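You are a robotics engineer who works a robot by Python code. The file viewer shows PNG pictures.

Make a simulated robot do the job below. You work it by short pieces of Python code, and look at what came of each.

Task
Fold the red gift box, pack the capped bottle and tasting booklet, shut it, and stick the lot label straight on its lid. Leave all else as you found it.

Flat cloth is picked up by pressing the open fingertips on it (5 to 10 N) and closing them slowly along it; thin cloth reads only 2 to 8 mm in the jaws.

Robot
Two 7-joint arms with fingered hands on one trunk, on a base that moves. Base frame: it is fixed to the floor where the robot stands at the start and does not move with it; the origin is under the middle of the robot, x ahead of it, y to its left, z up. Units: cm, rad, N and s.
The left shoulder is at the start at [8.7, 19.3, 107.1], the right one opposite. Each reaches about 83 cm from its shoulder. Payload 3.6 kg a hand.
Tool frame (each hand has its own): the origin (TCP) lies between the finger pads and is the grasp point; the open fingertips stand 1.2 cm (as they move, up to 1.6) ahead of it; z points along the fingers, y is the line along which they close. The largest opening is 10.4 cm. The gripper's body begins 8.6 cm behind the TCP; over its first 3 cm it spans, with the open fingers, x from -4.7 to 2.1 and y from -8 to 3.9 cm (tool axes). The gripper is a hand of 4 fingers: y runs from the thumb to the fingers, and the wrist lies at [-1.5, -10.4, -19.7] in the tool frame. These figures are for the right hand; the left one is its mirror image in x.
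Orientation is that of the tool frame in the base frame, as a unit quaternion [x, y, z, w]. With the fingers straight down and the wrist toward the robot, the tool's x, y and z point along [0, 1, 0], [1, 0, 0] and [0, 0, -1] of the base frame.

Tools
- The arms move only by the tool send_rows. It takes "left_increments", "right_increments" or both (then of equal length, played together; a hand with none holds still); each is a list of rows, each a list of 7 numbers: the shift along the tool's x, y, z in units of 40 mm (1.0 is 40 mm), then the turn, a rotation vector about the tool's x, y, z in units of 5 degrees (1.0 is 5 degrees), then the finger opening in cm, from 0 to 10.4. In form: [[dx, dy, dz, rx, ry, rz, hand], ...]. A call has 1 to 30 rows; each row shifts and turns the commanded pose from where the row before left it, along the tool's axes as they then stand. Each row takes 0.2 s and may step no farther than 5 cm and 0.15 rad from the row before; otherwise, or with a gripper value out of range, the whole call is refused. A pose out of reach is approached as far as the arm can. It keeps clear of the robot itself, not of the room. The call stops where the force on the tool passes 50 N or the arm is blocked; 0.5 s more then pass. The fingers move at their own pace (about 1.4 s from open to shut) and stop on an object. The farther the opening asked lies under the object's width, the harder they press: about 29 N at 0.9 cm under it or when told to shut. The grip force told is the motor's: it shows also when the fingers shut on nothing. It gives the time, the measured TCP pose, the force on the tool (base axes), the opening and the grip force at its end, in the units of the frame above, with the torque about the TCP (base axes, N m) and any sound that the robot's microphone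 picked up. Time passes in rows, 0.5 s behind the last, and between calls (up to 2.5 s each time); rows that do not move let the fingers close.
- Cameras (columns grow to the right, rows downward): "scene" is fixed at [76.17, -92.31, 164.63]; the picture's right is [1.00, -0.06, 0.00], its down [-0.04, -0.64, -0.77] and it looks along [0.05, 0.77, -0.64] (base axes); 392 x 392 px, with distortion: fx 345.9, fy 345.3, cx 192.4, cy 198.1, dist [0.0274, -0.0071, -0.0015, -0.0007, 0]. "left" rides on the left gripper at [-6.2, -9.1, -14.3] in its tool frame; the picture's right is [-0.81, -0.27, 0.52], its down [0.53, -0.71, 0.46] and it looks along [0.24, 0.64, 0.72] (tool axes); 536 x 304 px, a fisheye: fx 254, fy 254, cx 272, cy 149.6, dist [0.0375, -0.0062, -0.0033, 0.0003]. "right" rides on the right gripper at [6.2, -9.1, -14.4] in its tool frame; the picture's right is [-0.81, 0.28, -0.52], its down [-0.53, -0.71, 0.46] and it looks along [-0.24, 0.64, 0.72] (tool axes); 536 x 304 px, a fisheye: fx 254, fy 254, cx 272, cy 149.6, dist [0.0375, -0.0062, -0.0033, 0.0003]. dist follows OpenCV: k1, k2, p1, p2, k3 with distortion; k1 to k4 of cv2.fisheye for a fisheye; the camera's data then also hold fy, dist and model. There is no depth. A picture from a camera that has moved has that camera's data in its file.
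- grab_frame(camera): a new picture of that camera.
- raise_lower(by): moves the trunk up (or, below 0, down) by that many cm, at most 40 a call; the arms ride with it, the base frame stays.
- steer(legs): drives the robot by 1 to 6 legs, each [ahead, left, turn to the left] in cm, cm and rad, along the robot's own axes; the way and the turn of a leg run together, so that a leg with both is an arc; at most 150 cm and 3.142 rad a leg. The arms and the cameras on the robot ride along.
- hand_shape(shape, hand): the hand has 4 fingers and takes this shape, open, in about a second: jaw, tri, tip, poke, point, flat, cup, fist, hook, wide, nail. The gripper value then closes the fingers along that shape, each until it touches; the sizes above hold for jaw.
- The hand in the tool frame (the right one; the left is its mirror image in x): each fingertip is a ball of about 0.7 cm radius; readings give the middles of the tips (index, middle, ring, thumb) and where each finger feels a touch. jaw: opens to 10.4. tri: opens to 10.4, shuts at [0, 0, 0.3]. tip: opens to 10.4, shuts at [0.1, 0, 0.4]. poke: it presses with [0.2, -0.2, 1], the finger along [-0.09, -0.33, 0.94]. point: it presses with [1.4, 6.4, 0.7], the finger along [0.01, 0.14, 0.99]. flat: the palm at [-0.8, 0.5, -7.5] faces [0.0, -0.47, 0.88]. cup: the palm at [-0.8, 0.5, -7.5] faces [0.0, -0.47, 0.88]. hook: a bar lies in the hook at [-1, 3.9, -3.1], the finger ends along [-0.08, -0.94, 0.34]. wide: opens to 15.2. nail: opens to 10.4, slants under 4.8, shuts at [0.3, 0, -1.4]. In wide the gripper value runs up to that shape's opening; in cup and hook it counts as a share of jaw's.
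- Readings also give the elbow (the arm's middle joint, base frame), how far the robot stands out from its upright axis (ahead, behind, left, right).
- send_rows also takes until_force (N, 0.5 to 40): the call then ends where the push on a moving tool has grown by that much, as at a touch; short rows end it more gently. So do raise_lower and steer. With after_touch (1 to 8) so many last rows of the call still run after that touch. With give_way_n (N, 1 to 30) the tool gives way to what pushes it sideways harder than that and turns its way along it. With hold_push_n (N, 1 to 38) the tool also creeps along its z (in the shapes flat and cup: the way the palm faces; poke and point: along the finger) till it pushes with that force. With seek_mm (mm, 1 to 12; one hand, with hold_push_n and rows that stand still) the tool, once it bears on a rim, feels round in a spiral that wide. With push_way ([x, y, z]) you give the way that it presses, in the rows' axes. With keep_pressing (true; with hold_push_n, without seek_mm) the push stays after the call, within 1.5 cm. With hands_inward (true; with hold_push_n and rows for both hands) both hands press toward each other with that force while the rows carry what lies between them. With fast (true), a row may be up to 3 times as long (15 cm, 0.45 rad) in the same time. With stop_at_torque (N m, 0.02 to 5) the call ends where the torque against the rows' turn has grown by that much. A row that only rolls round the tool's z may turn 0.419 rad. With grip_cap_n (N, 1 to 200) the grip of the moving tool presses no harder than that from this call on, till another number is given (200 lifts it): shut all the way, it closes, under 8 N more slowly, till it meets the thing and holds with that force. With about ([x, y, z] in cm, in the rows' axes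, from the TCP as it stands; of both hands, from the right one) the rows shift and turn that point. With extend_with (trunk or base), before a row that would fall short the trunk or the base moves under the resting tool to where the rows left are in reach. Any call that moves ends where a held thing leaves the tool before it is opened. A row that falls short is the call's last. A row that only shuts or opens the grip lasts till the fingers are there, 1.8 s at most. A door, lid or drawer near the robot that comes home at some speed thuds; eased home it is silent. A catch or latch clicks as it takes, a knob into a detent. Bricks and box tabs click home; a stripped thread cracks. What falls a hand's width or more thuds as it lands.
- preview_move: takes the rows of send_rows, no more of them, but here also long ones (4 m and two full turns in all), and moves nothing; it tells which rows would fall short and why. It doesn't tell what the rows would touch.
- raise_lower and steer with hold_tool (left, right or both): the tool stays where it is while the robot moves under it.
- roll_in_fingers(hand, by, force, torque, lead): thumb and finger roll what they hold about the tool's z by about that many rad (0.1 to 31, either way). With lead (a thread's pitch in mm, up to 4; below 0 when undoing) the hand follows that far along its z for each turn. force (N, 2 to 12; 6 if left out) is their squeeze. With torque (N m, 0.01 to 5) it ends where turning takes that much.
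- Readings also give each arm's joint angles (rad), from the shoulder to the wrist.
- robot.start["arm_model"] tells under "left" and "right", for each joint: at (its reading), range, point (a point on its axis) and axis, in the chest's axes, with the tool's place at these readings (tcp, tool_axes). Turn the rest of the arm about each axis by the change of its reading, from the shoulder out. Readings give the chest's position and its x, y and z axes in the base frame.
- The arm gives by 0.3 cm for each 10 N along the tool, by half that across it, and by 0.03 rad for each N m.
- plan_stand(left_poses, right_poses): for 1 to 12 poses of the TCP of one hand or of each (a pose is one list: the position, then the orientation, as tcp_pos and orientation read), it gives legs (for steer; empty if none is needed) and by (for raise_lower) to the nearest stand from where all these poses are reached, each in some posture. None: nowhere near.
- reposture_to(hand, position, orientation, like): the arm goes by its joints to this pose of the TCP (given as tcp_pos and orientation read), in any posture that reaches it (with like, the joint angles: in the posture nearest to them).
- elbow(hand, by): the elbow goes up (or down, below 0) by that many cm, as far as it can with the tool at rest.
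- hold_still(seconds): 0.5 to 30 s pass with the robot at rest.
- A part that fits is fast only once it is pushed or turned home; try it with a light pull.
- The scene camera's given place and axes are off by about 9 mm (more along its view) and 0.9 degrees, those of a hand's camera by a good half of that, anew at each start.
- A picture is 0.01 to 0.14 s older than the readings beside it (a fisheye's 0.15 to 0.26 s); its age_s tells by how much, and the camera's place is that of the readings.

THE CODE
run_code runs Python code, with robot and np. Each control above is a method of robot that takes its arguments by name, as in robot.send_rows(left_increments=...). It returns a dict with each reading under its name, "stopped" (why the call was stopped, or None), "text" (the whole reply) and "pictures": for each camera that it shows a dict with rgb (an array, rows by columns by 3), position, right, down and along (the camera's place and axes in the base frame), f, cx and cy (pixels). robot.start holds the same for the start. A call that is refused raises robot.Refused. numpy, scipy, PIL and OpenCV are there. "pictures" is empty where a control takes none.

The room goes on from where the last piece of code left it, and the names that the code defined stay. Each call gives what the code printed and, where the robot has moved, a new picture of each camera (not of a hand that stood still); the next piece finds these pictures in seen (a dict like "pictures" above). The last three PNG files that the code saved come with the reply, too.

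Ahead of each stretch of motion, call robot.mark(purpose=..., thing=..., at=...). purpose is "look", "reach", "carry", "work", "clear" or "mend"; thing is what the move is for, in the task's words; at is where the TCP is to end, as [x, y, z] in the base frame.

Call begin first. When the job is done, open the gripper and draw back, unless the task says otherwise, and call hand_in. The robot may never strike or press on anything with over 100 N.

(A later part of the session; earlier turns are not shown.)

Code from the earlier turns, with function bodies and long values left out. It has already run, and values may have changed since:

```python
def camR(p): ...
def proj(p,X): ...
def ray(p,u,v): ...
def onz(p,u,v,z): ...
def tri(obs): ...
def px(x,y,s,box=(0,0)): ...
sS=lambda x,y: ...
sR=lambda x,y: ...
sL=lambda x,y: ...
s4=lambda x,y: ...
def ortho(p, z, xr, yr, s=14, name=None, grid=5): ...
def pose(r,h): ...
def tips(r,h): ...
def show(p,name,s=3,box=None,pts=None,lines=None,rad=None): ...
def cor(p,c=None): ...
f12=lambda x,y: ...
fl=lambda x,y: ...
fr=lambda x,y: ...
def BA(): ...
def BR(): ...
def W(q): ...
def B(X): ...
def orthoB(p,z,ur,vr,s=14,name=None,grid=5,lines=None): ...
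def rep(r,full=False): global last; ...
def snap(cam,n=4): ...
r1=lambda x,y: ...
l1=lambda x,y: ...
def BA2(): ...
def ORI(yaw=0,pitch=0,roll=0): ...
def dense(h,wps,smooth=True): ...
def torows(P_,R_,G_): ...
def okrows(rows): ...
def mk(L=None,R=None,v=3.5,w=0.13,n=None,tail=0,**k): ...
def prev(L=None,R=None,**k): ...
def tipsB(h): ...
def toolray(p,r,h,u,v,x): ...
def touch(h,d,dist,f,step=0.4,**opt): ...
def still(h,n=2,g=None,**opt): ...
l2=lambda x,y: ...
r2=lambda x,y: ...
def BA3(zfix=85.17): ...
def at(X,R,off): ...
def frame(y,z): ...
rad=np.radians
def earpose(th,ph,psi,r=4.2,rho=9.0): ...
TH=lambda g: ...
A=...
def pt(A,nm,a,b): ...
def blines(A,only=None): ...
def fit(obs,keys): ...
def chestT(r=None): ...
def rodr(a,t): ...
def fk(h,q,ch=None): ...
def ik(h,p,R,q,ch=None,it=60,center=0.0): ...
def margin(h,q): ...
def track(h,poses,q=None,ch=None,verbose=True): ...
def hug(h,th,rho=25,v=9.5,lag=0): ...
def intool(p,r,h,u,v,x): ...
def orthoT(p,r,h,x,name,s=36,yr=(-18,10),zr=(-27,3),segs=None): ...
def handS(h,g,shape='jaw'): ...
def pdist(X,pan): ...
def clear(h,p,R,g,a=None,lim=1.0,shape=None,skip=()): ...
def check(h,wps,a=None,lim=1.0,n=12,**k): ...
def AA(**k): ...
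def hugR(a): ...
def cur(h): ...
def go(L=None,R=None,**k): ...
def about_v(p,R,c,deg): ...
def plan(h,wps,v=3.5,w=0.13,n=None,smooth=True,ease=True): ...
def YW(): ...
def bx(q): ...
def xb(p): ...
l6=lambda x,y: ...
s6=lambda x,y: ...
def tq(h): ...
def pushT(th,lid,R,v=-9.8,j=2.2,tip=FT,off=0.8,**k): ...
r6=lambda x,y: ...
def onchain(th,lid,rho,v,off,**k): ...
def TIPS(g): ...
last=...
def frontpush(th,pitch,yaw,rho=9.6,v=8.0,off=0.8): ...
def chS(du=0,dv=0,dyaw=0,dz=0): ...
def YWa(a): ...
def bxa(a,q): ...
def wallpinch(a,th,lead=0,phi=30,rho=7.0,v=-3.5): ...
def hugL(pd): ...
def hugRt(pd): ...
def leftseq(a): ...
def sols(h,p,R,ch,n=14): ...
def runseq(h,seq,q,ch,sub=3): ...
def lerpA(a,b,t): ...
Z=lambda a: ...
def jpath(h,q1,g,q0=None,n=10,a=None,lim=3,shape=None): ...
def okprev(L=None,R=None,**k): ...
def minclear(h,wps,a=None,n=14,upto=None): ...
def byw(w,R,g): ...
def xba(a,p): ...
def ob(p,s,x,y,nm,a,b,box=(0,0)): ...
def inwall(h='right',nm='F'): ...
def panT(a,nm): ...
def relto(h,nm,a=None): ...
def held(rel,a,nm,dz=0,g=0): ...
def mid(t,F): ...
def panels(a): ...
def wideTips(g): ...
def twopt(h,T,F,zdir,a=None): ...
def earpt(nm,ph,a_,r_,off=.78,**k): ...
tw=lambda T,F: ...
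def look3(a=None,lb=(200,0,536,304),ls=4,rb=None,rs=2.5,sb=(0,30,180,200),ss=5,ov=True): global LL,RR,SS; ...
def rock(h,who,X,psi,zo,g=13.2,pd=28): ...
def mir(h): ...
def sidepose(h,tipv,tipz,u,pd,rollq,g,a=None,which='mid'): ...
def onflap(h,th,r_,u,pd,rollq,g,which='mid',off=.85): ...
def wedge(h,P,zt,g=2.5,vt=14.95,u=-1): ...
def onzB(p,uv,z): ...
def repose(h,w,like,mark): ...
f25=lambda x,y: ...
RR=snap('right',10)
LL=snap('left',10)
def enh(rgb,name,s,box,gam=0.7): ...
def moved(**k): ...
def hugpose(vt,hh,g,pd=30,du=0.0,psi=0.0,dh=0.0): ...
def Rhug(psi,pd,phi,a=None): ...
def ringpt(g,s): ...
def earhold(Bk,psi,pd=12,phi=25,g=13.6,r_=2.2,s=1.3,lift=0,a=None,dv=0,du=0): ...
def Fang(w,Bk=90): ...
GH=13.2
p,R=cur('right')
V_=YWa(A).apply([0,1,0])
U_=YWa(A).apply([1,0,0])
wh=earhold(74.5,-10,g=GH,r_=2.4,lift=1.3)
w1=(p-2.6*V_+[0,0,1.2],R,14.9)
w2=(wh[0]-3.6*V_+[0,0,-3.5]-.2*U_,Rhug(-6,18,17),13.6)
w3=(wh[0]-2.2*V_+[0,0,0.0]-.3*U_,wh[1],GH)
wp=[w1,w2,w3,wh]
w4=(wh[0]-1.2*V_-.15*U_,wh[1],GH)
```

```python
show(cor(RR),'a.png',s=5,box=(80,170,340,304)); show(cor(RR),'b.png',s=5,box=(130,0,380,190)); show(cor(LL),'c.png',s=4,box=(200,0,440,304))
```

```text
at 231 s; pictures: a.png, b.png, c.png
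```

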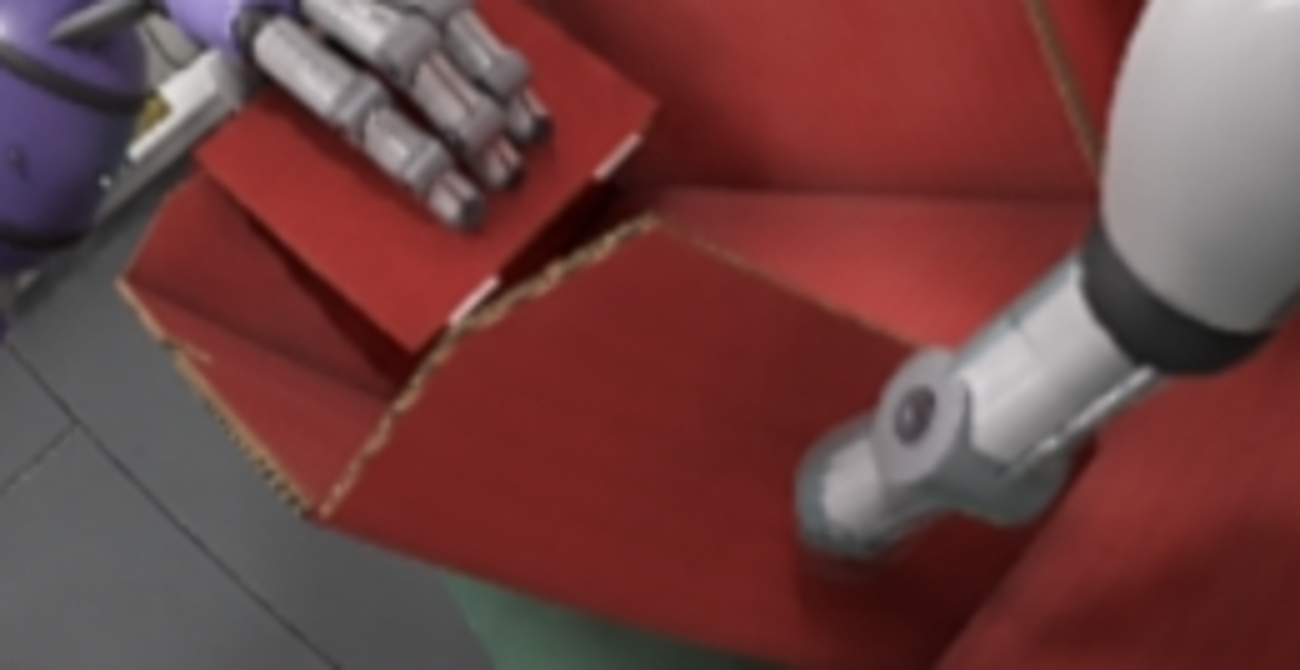

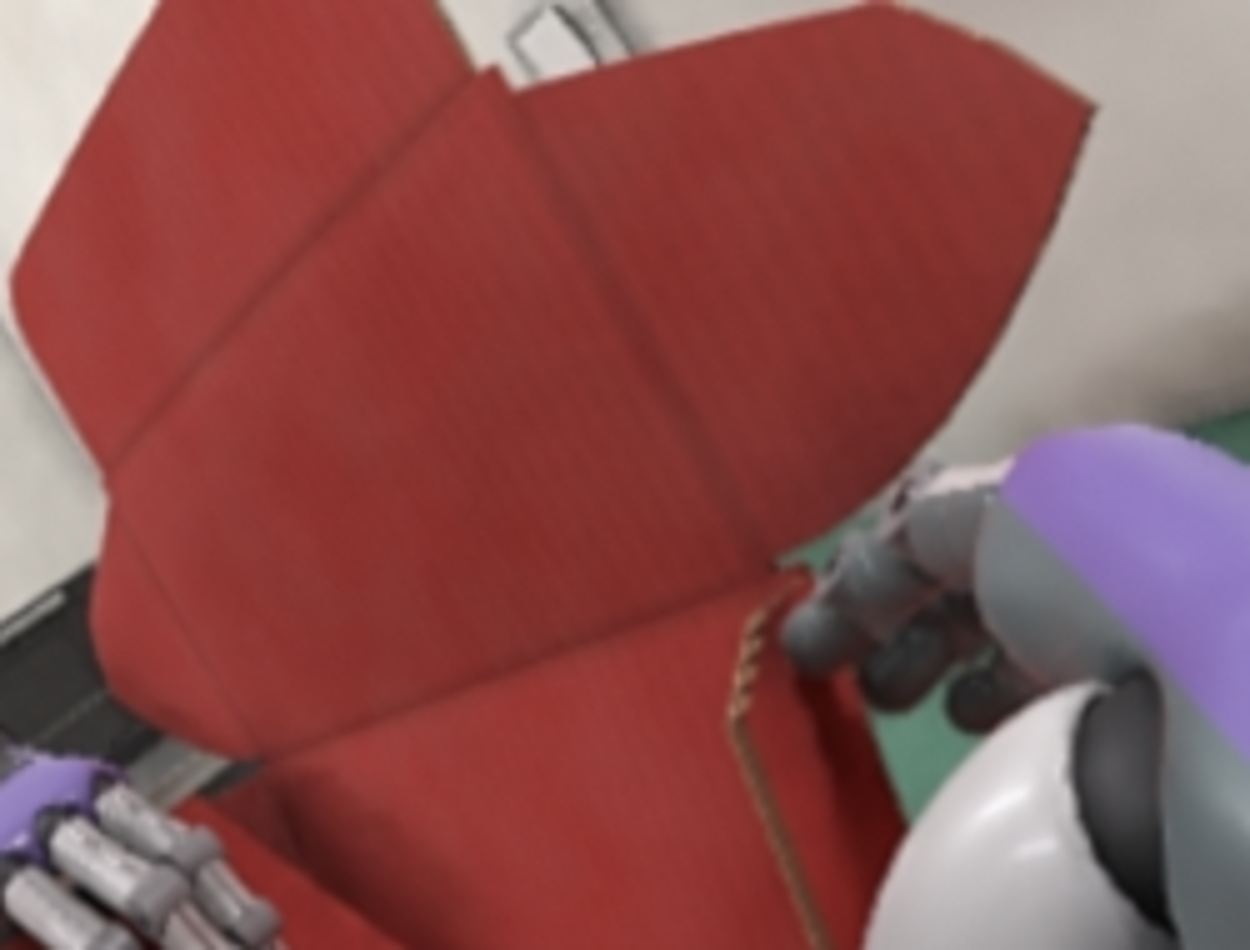

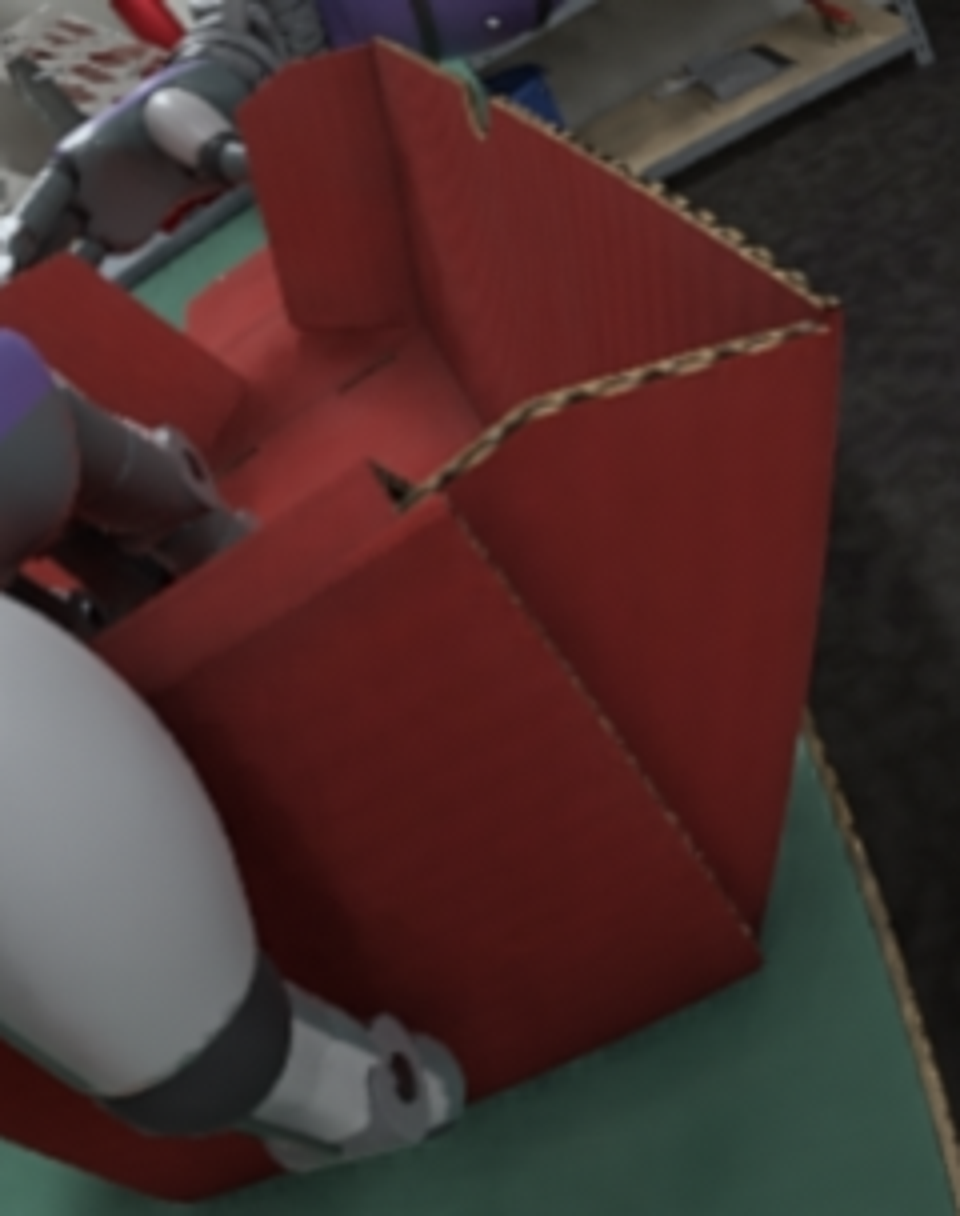

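```python
ba=(80,170);bb=(130,0);bc=(200,0)
obs=[ob(RR,5,308,515,'F',-13.8,11.35,ba),ob(RR,5,120,283,'F',13.8,11.35,ba),ob(RR,5,450,335,'FR',10.9,3.6,ba),ob(RR,5,652,218,'FR',9.55,5.9,ba),
ob(RR,5,808,568,'B',-13.8,11.35,bb),ob(RR,5,778,565,'B',-13.18,11.35,bb),ob(RR,5,738,715,'BR',9.55,5.9,bb),ob(RR,5,255,760,'B',13.18,11.35,bb),ob(RR,5,497,65,'lid',-13.18,11.9,bb),ob(RR,5,105,480,'lid',13.18,11.9,bb),ob(RR,5,1095,107,'dR',5.15,10.25,bb),
ob(LL,4,832,303,'F',13.8,11.35,bc),ob(LL,4,763,965,'oL',-6.3,0,bc),ob(LL,4,182,1203,'oL',6.3,0,bc),ob(LL,4,445,497,'oL',-6.3,11.45,bc),ob(LL,4,378,38,'F',-13.8,11.35,bc),ob(LL,4,525,405,'FL',10.9,3.6,bc),ob(LL,4,72,255,'BR',9.55,5.9,bc),
ob(RR,5,660,103,'iL',5.55,11.05,ba),ob(RR,5,412,352,'iL',-5.55,11.05,ba)]
fit(obs,['du','dv','yaw','F','Bk','FR','BR','oL','iL','lid','FL'])
p,R=cur('right')
for t in last['right_touch']:
    if t: print('touch',xba(A,p+R.apply(t)).round(2))
for h in('left','right'): print(h,np.array([xba(A,t) for t in tipsB(h)]).round(2))
show(cor(RR),'r9.png',s=2.5,lines=blines(A)); show(cor(LL),'l9.png',s=2.5,lines=blines(A))
for g in(13.6,14.2,14.8):
  for phi in(25,35):
    print(g,phi,[ (psi,float(Fang(earhold(90,psi,phi=phi,g=g,r_=2.4))[0])) for psi in(0,5,10,15,20,25,30)], xba(A,(lambda w:w[0]+w[1].apply(wideTips(g)[3]))(earhold(90,3,phi=phi,g=g,r_=2.4))).round(1))
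```

```text
{'du': -7.71, 'dv': 5.86, 'yaw': 6.5, 'F': 66.01, 'Bk': 77.59, 'FR': 60.18, 'BR': 67.94, 'oL': 87.69, 'iL': 97.97, 'lid': 8.69, 'FL': 85.54} res [-2.3 -0.4 -2.3 -1.6  1.5 -2.1 -0.4  0.9 -2.1 -2.7 -0.4 -0.6  0.1  0.3  1.8 -1.5 -0.1 -2.8 -1.3 -1.3  0.5 -0.8  4.3 -3.3  0.6 -0.9 -0.7  0.7 -1.1
  0.1 -0.2 -0.8 -0.3  0.3 -1.  -2.1 -1.4  0.7 -0.  -0.9]
touch [  6.18 -14.75  10.59]
left [[-1.47  6.41  6.17]
 [ 0.16  6.48  6.13]
 [ 1.76  6.67  6.59]
 [-1.22 15.2   3.67]]
right [[  6.   -15.53  10.5 ]
 [  6.73 -15.91   8.99]
 [  7.62 -16.75   7.64]
 [ -6.09 -17.47   6.68]]
13.6 25 [(0, 68.5), (5, 73.5), (10, 79.0), (15, 83.0), (20, 88.0), (25, 89.0), (30, 90.0)] [-10.2 -13.4   7.9]
13.6 35 [(0, 66.0), (5, 71.5), (10, 78.0), (15, 83.0), (20, 88.5), (25, 91.0), (30, 92.0)] [ -9.4 -13.9   5.5]
14.2 25 [(0, 66.0), (5, 70.0), (10, 77.5), (15, 83.5), (20, 87.0), (25, 88.0), (30, 89.0)] [-10.7 -13.4   7.7]
14.2 35 [(0, 66.0), (5, 67.5), (10, 75.0), (15, 80.0), (20, 88.0), (25, 90.0), (30, 91.0)] [ -9.9 -14.    5.2]
14.8 25 [(0, 66.0), (5, 68.0), (10, 75.5), (15, 83.5), (20, 86.0), (25, 87.0), (30, 88.0)] [-11.2 -13.5   7.4]
14.8 35 [(0, 66.0), (5, 66.0), (10, 71.5), (15, 79.5), (20, 87.5), (25, 88.5), (30, 89.5)] [-10.3 -14.    4.9]
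at 231 s; pictures: r9.png, l9.png
```

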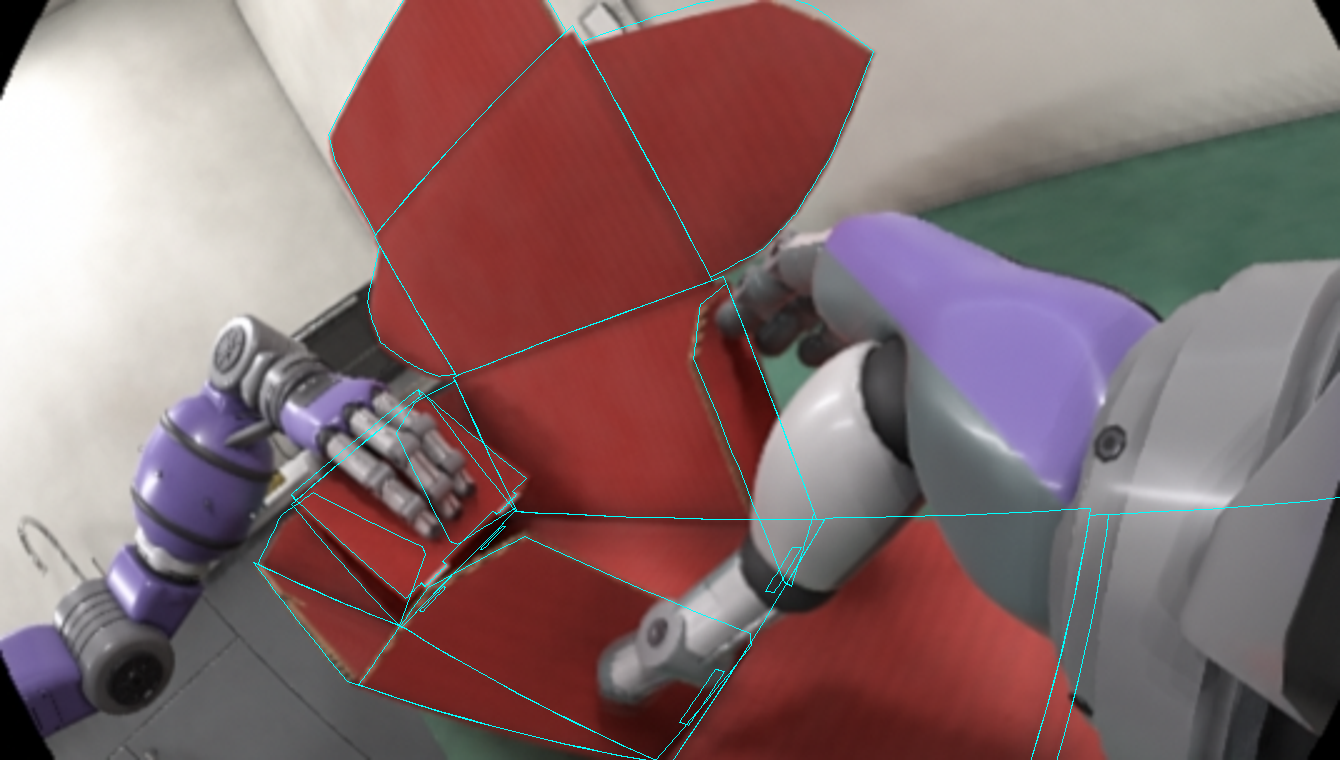

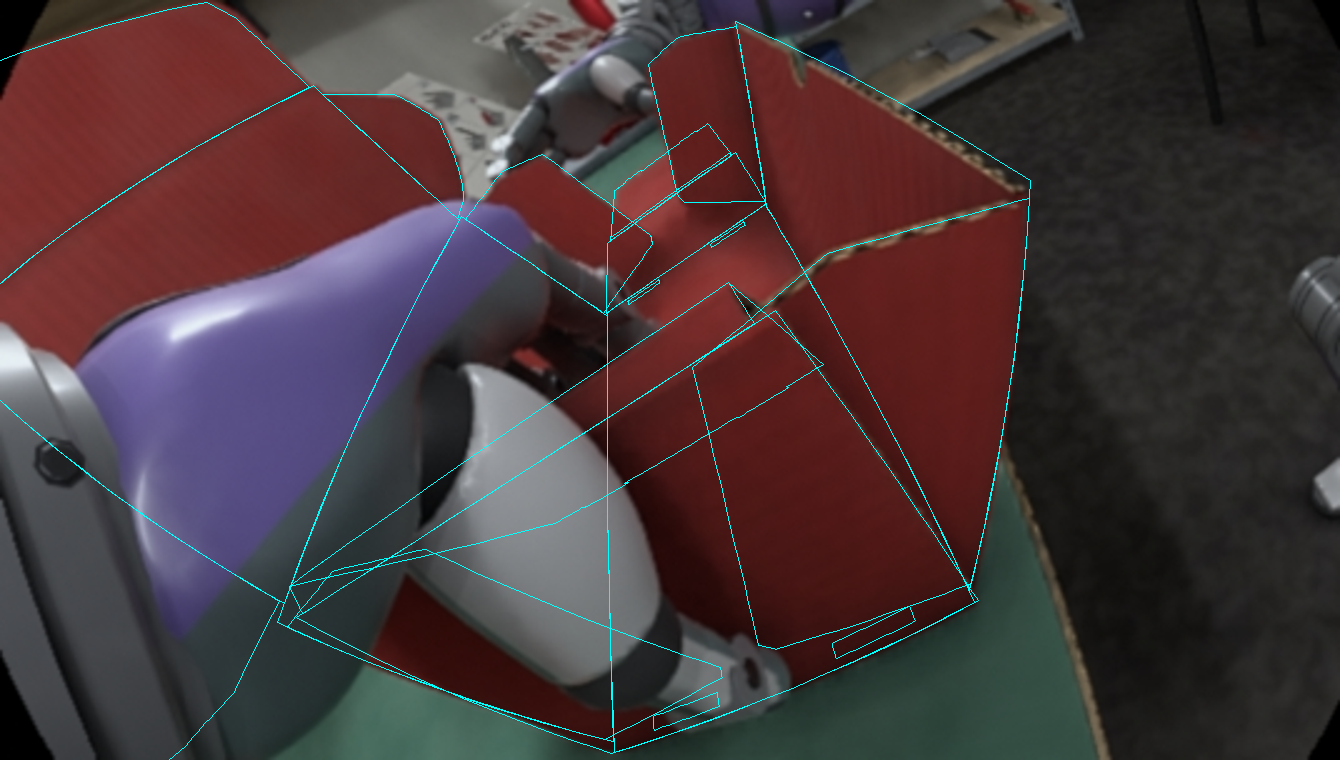

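```python
GH=14.8; PH=30; RE=2.5
p,R=cur('right'); V_=YWa(A).apply([0,1,0]); U_=YWa(A).apply([1,0,0])
wh=earhold(A['Bk'],-12,phi=PH,g=GH,r_=RE,lift=1.0)
w1=(p-.9*V_+[0,0,1.2]-.3*U_,R,GH)
w3=(wh[0]-2.4*V_+[0,0,0.0]-.2*U_,wh[1],GH)
wp=[w1,w3,wh]
check('right',wp,A,.9,n=10); print(okprev(R=wp))
for Bk,F,psi in((A['Bk'],66,-12),(84,66,-12),(90,66,-10),(90,66,-4),(90,66,2),(90,70,8),(90,80,14),(90,87,20),(90,88,25)):
    w=earhold(Bk,psi,phi=PH,g=GH,r_=RE); a=AA(Bk=Bk,F=F)
    tp=np.array([xba(A,w[0]+w[1].apply(t)) for t in wideTips(GH)])
    print(Bk,F,psi,'ring',tp[2].round(1),'thumb',tp[3].round(1),clear('right',*w,a,.6))
```

```text
0 [ -6.15 -10.45  93.27] err 0.0 mar 0.88 {'BR:indextip': 0.1, 'BR:middletip': 0.8}
1 [ -6.21 -10.99  93.83] err 0.0 mar 0.85 {'BR:indextip': 0.8}
2 [ -6.31 -11.34  94.33] err 0.0 mar 0.82 {}
3 [ -6.44 -11.37  94.73] err 0.0 mar 0.78 {'dR:middletip': 0.7}
4 [ -6.68 -11.33  95.13] err 0.0 mar 0.73 {'dR:middletip': 0.8}
5 [ -6.96 -11.26  95.52] err 0.0 mar 0.68 {'dR:ringtip': 0.6}
6 [ -7.25 -11.15  95.85] err 0.0 mar 0.64 {'dR:ringtip': 0.7}
7 [ -7.51 -11.    96.1 ] err 0.0 mar 0.60 {}
8 [ -7.68 -10.8   96.23] err 0.0 mar 0.55 {}
9 [ -7.76 -10.13  96.24] err 0.0 mar 0.54 {}
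10 [-7.79 -8.3  96.24] err 0.0 mar 0.58 {'BR:ringtip': 0.8}
(True, 6, 'every row is in reach')
77.58637710978724 66 -12 ring [  6.8 -13.5  12. ] thumb [ -8.1 -17.7   6.4] {'BR:ringtip': -0.1}
84 66 -12 ring [  5.5 -13.5  12. ] thumb [ -9.4 -17.7   6.3] {'BR:ringtip': -0.1}
90 66 -10 ring [  4.3 -13.5  11.8] thumb [-10.8 -17.1   6.2] {'BR:ringtip': -0.1}
90 66 -4 ring [  4.4 -13.6  11.8] thumb [-10.9 -15.6   6.2] {'BR:ringtip': -0.1}
90 66 2 ring [  4.5 -13.6  11.8] thumb [-10.9 -14.1   6.2] {'BR:ringtip': -0.1}
90 70 8 ring [  4.6 -13.7  11.8] thumb [-10.8 -12.5   6.2] {'F:thumb': 0.2, 'F:thumbtip': 0.3, 'FR:thumb': 0.2, 'FR:thumbtip': 0.3, 'BR:ringtip': -0.2, 'dR:ringtip': 0.6}
90 80 14 ring [  4.7 -13.8  11.8] thumb [-10.5 -11.    6.2] {'F:thumb': 0.2, 'FR:thumb': 0.2, 'BR:ringtip': -0.2, 'lid:ringtip': 0.6, 'dR:ringtip': 0.5}
90 87 20 ring [  4.8 -13.9  11.8] thumb [-10.   -9.5   6.2] {'F:thumb': 0.3, 'FR:thumb': 0.3, 'FR:ring': 0.3, 'B:ringtip': 0.5, 'BR:ringtip': -0.2, 'lid:ringtip': 0.5, 'dR:ringtip': 0.4}
90 88 25 ring [  4.9 -14.   11.8] thumb [-9.5 -8.3  6.2] {'F:thumb': 0.3, 'FR:ring': -0.0, 'FR:thumb': 0.3, 'B:ringtip': 0.4, 'BR:ringtip': -0.2, 'lid:ringtip': 0.5, 'dR:ringtip': 0.3}
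at 231 s; pictures: scene
```

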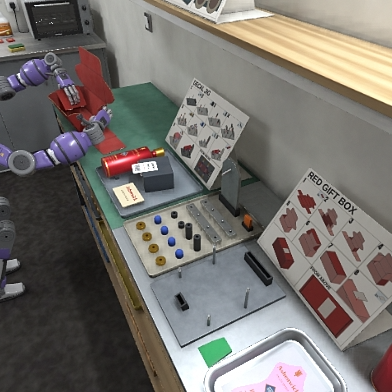

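```python
r=go(R=[(*w1,2),w3,wh],v=1.8,mark=('reach','red gift box (top edge of the back right ear)','R'))
print(last['right_fingertips'])
print(np.array([xba(A,t) for t in tipsB('right')]).round(2))
look3(A,lb=None,ls=2.5)
```

```text
t 232.6 stopped: None
left B [-10.02  16.58  90.47] z [ 0.04 -0.27 -0.96] y [ 0.14 -0.95  0.27] F [0.  0.  0.4] w 7.66 g 0.1 q [1.648, 0.595, -0.531, 1.183, 1.682, -1.562, -1.028]
right B [-7.78 -8.26 96.23] z [-0.31  0.93 -0.21] y [0.79 0.37 0.49] F [-0.7  -0.55  0.4 ] w 14.76 g 0.0 q [1.506, 0.361, -0.333, 0.89, 2.15, -1.319, -0.407]
  | right joints allow a turn about the tool's z of: [2.094, -0.349]
  | stops so far: 1, the hardest at 55 N
[[0.61, 8.15, -1.33], [-1.12, 8.05, -1.23], [-2.81, 8.18, -1.55], [0.03, -8.2, -1.32]]
[[  4.98 -12.94  15.87]
 [  5.8  -13.    14.34]
 [  6.87 -13.39  13.05]
 [ -8.17 -17.6    7.32]]
at 233 s; pictures: scene, right, r9.png, l9.png, s9.png
```

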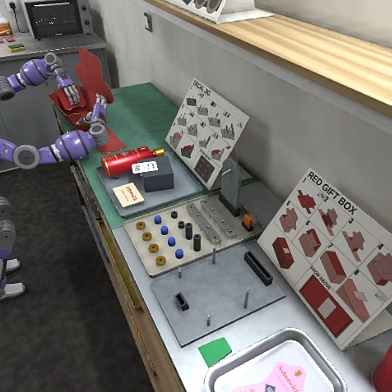

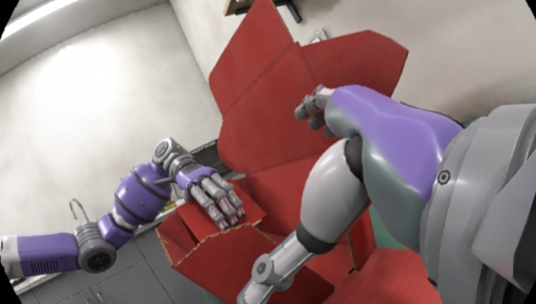

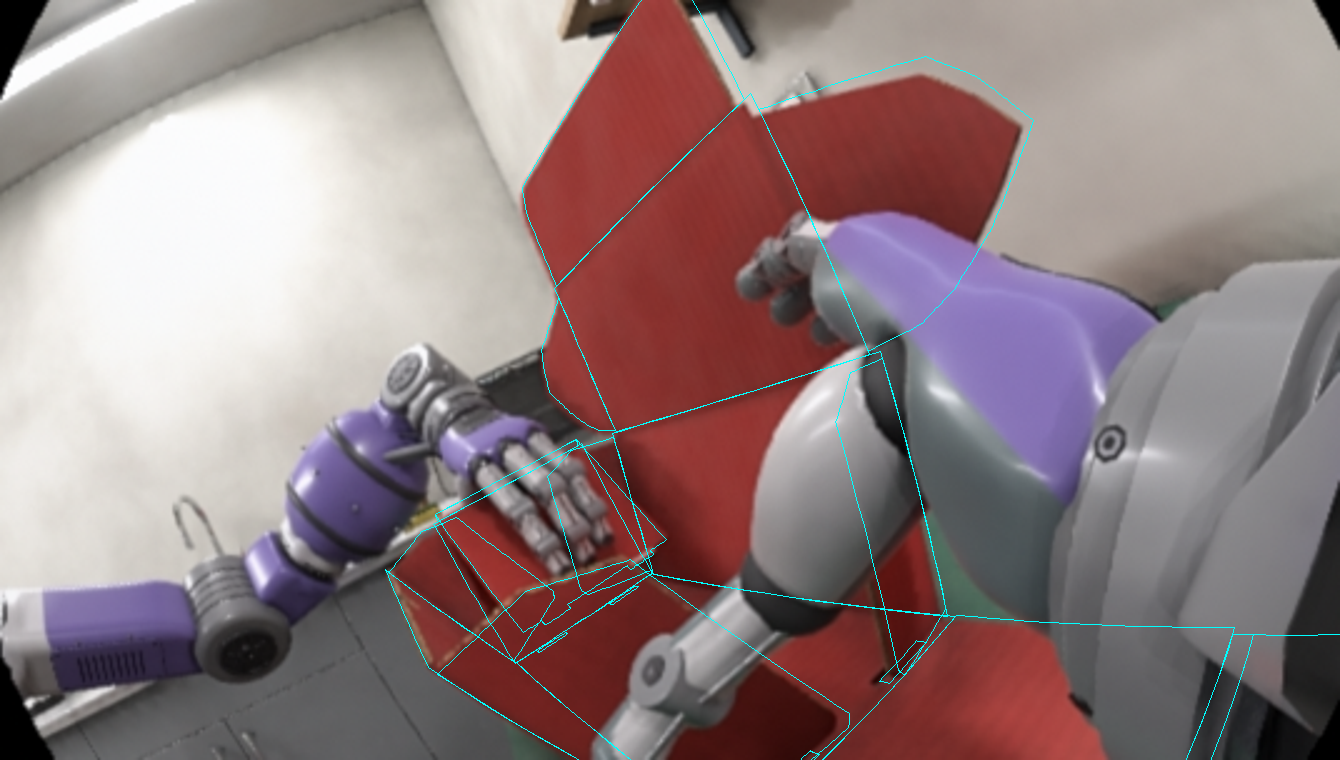

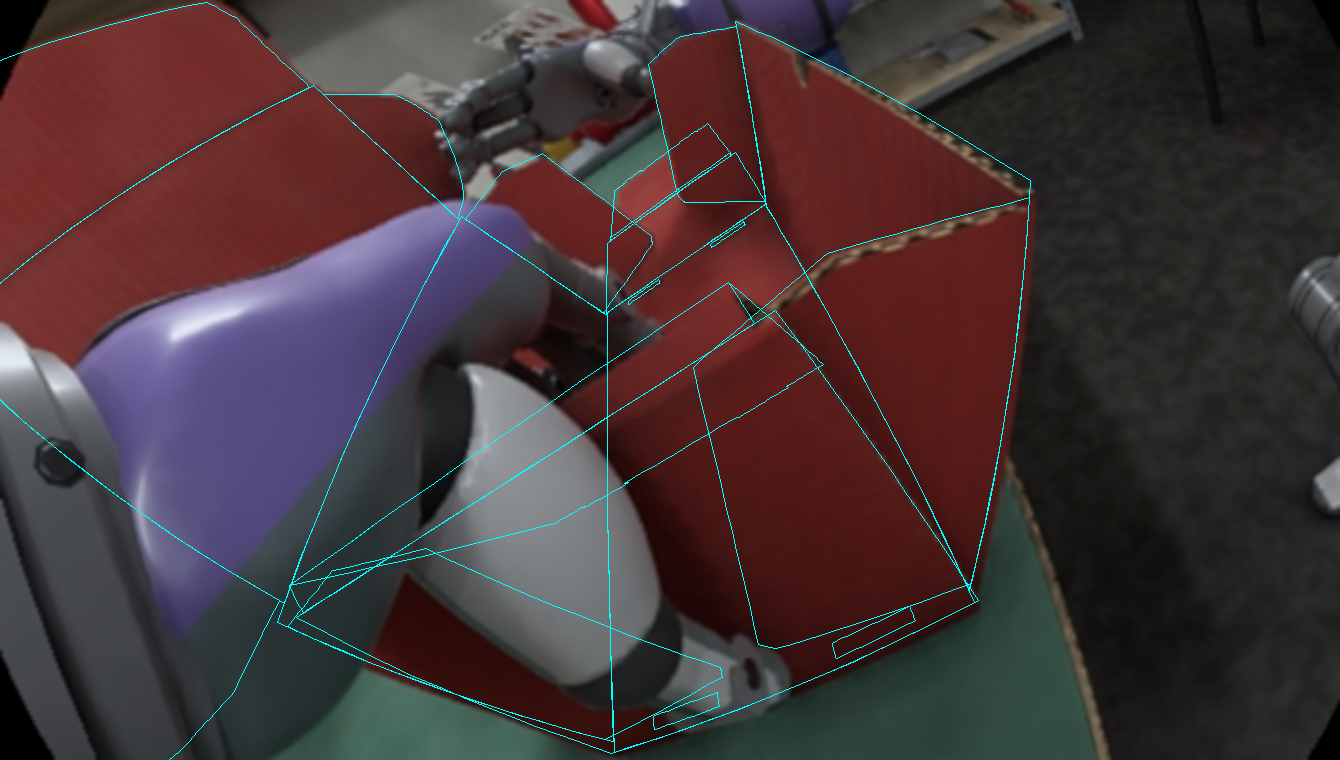

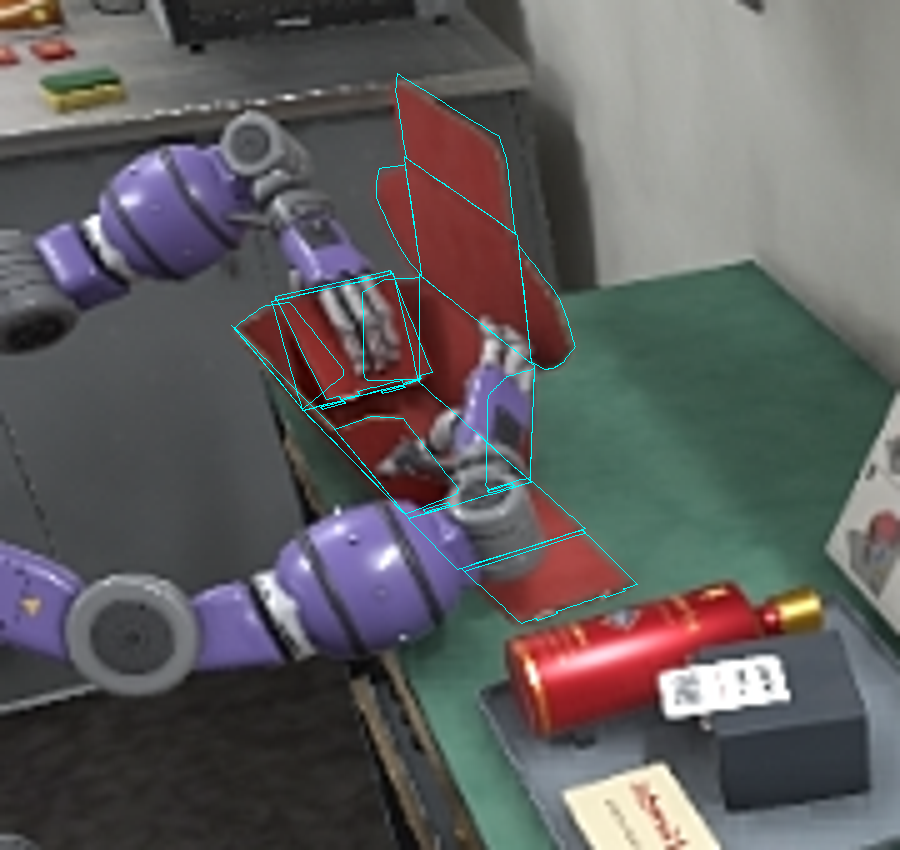

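```python
A['dv']+=.35
w0=earhold(A['Bk'],-12,phi=PH,g=GH,r_=RE,lift=.4,dv=.1); w1=earhold(A['Bk'],-12,phi=PH,g=GH,r_=RE,lift=-.7,dv=.1)
r=go(R=[(*w0,2),(*w1,5)],v=.6,ease=False,smooth=False,until_force=3.5)
p,R=cur('right')
for t in last['right_touch']:
    if t: print('touch',xba(A,p+R.apply(t)).round(2))
print(last['right_fingertips'])
print(np.array([xba(A,t) for t in tipsB('right')]).round(2))
look3(A,lb=(150,20,300,120),ls=7)
```

```text
t 234.5 stopped: None
left B [-10.02  16.57  90.48] z [ 0.04 -0.27 -0.96] y [ 0.14 -0.95  0.27] F [-0.42 -0.91 -0.6 ] w 7.66 g 0.2 q [1.648, 0.595, -0.531, 1.183, 1.682, -1.562, -1.028]
right B [-7.73 -7.94 94.48] z [-0.31  0.93 -0.21] y [0.79 0.37 0.49] F [-0.09  0.04  1.3 ] w 14.76 g 0.2 q [1.491, 0.344, -0.328, 0.86, 2.145, -1.328, -0.452]
  | right_touch: [-, -, [-3.25, 7.75, -2.65], -]
  | right joints allow a turn about the tool's z of: [2.094, -0.349]
  | stops so far: 1, the hardest at 55 N
touch [  7.01 -14.65  10.95]
[[0.61, 8.15, -1.33], [-1.12, 8.05, -1.23], [-2.66, 8.2, -1.59], [0.03, -8.2, -1.32]]
[[  5.03 -12.98  14.12]
 [  5.84 -13.04  12.59]
 [  6.86 -13.46  11.44]
 [ -8.13 -17.63   5.57]]
at 235 s; pictures: scene, right, r9.png, l9.png, s9.png
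```

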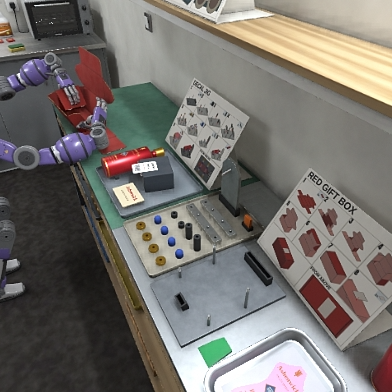

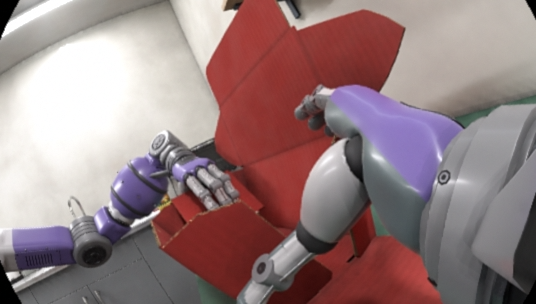

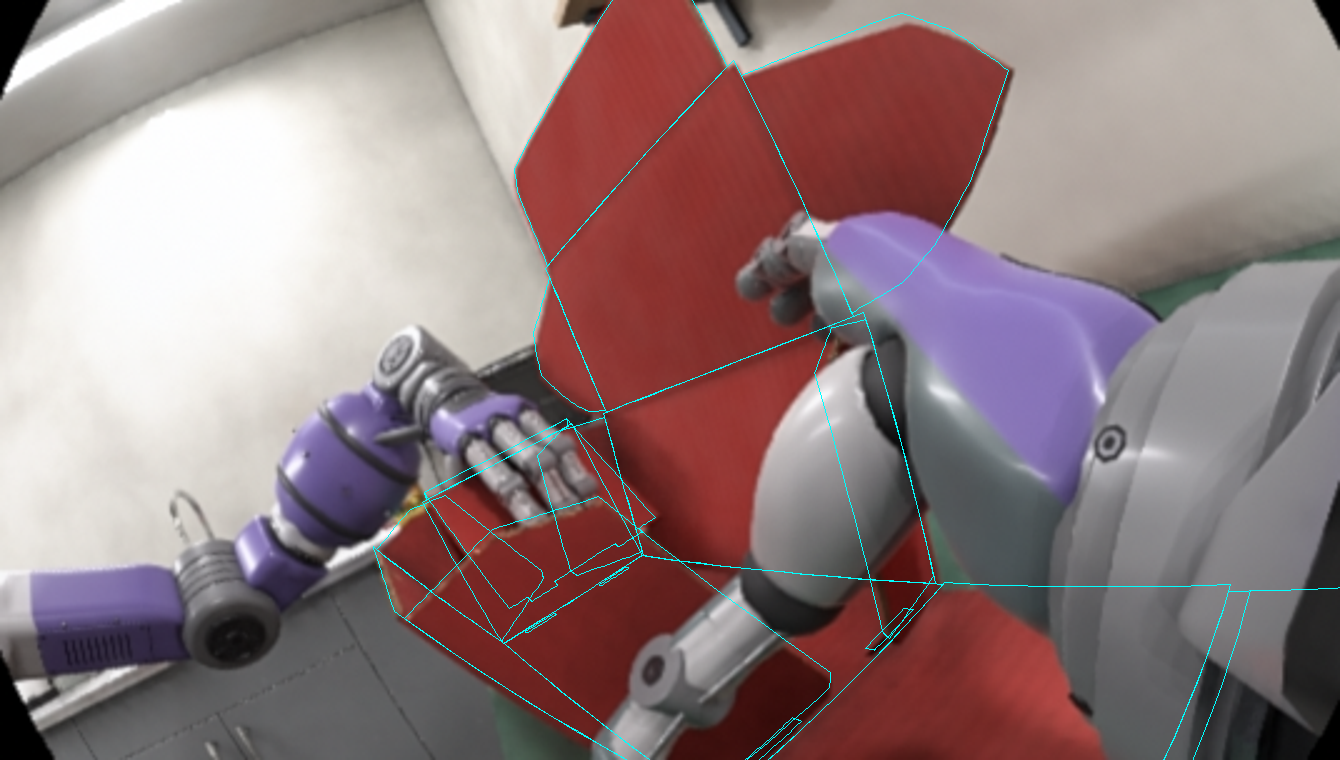

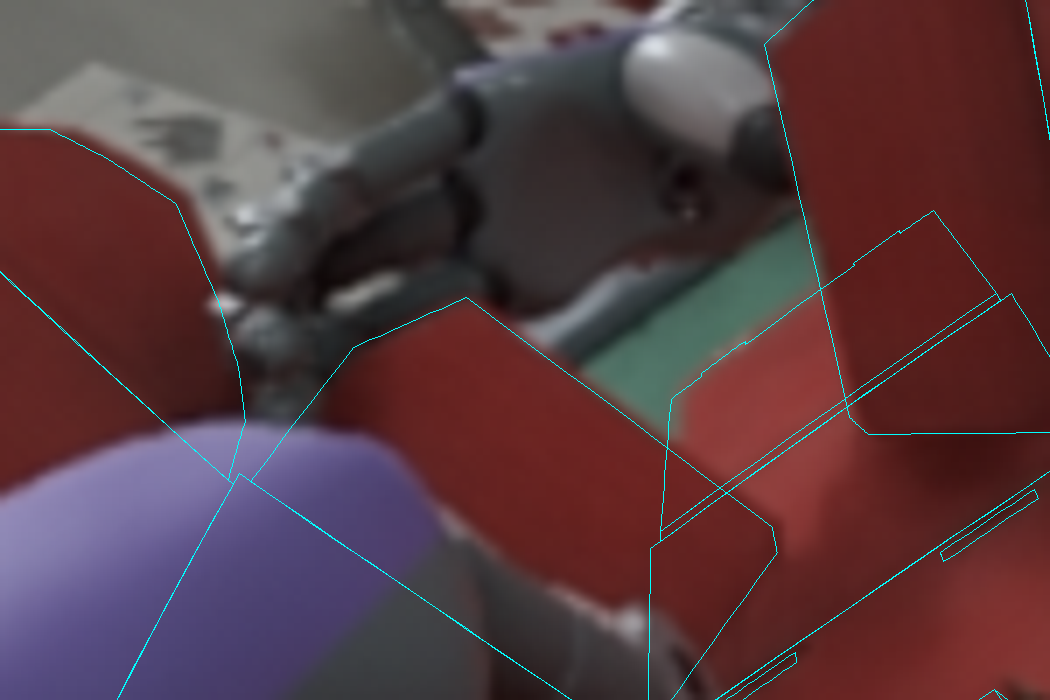

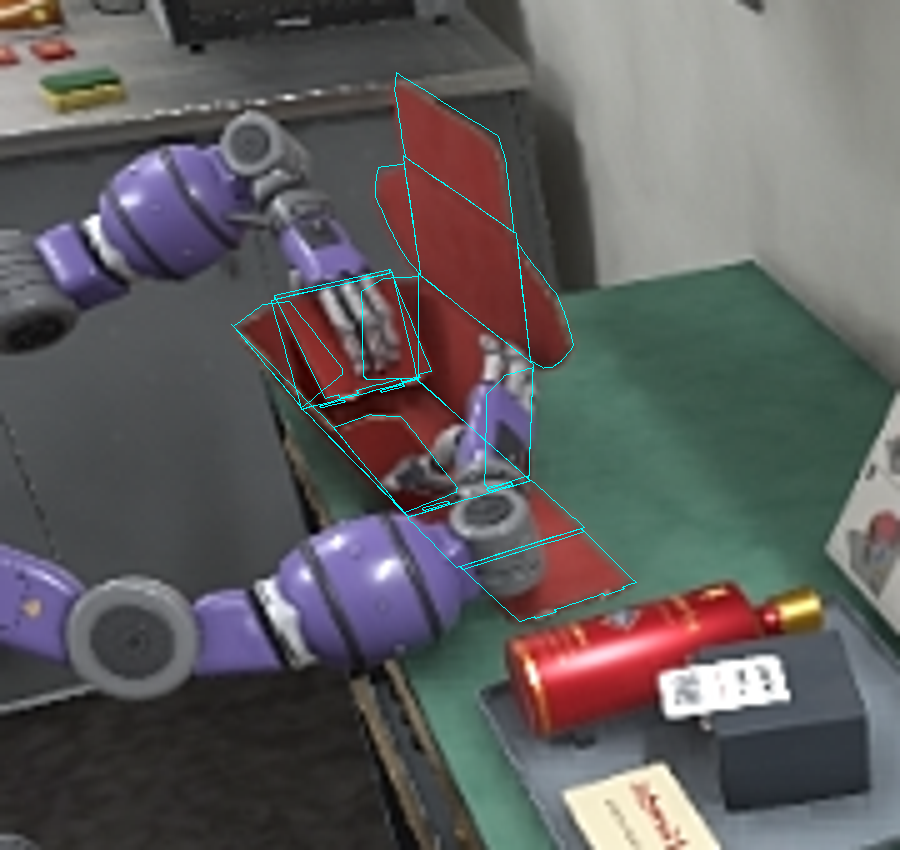

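```python
p,R=cur('right'); cpt=np.array([-2.66,7.75,-2.65]); C0=xba(A,p+R.apply(cpt)); print(C0)
def hp(du,dz,psi,phi,pd=12,dv=0,g=None): 
    Rn=Rhug(psi,pd,phi); return (at(bxa(A,C0+[du,dv,dz]),Rn,cpt),Rn,g or GH)
wp=[(*hp(0,-.45,-12,28),3),(*hp(-1.3,-.55,-12,25),3),(*hp(-2.45,-.65,-8,24),3),(*hp(-2.5,-.65,2,24),3)]
for w in wp: print(xba(A,w[0]+w[1].apply(wideTips(GH)[3])).round(1))
pw=[float(x) for x in Rhug(-12,12,25).inv().apply([0,0,-1])]
r=go(R=wp,ease=False,tail=1,mark=('work','red gift box (draw the back wall upright)','R'),hold_push_n=6,push_way=pw,keep_pressing=True)
p,R=cur('right')
for t in last['right_touch']:
    if t: print('touch',xba(A,p+R.apply(t)).round(2))
print(last['right_fingertips'])
print(np.array([xba(A,t) for t in tipsB('right')]).round(2))
look3(AA(Bk=90),lb=None,ls=2.5)
```

```text
[  6.7  -14.6   11.45]
[ -8.3 -17.6   5.7]
[ -9.8 -17.5   6.4]
[-11.2 -16.4   6.6]
[-11.4 -13.6   6.6]
t 237.7 stopped: None
left B [-10.18  16.62  90.46] z [ 0.04 -0.27 -0.96] y [ 0.14 -0.95  0.28] F [ 1.08 -0.29 -0.1 ] w 7.68 g 0.1 q [1.648, 0.593, -0.531, 1.183, 1.684, -1.562, -1.028]
right B [-10.34  -6.1   95.42] z [-0.08  0.97 -0.21] y [0.9  0.16 0.42] F [-0.63 -1.81  8.  ] w 14.75 g 0.2 q [1.196, 0.476, -0.326, 1.484, 1.962, -0.84, -0.065]
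  | left_touch: [-, -, -, [-0.98, -2.23, -6.76]]
  | right_still pressing with: 6
  | right_touch: [-, -, [-3.3, 7.79, -2.44], [0.05, -6.14, -2.03]]
  | right joints allow a turn about the tool's z of: [2.618, -1.222]
  | stops so far: 1, the hardest at 55 N
touch [  4.37 -14.58  10.91]
touch [ -9.72 -14.23   8.27]
[[0.61, 8.15, -1.33], [-1.12, 8.05, -1.23], [-2.81, 8.14, -1.43], [0.03, -8.31, -1.43]]
[[  3.09 -12.65  14.45]
 [  3.73 -12.91  12.86]
 [  4.51 -13.45  11.44]
 [-11.61 -13.79   7.13]]
at 238 s; pictures: scene, right, r9.png, l9.png, s9.png
```

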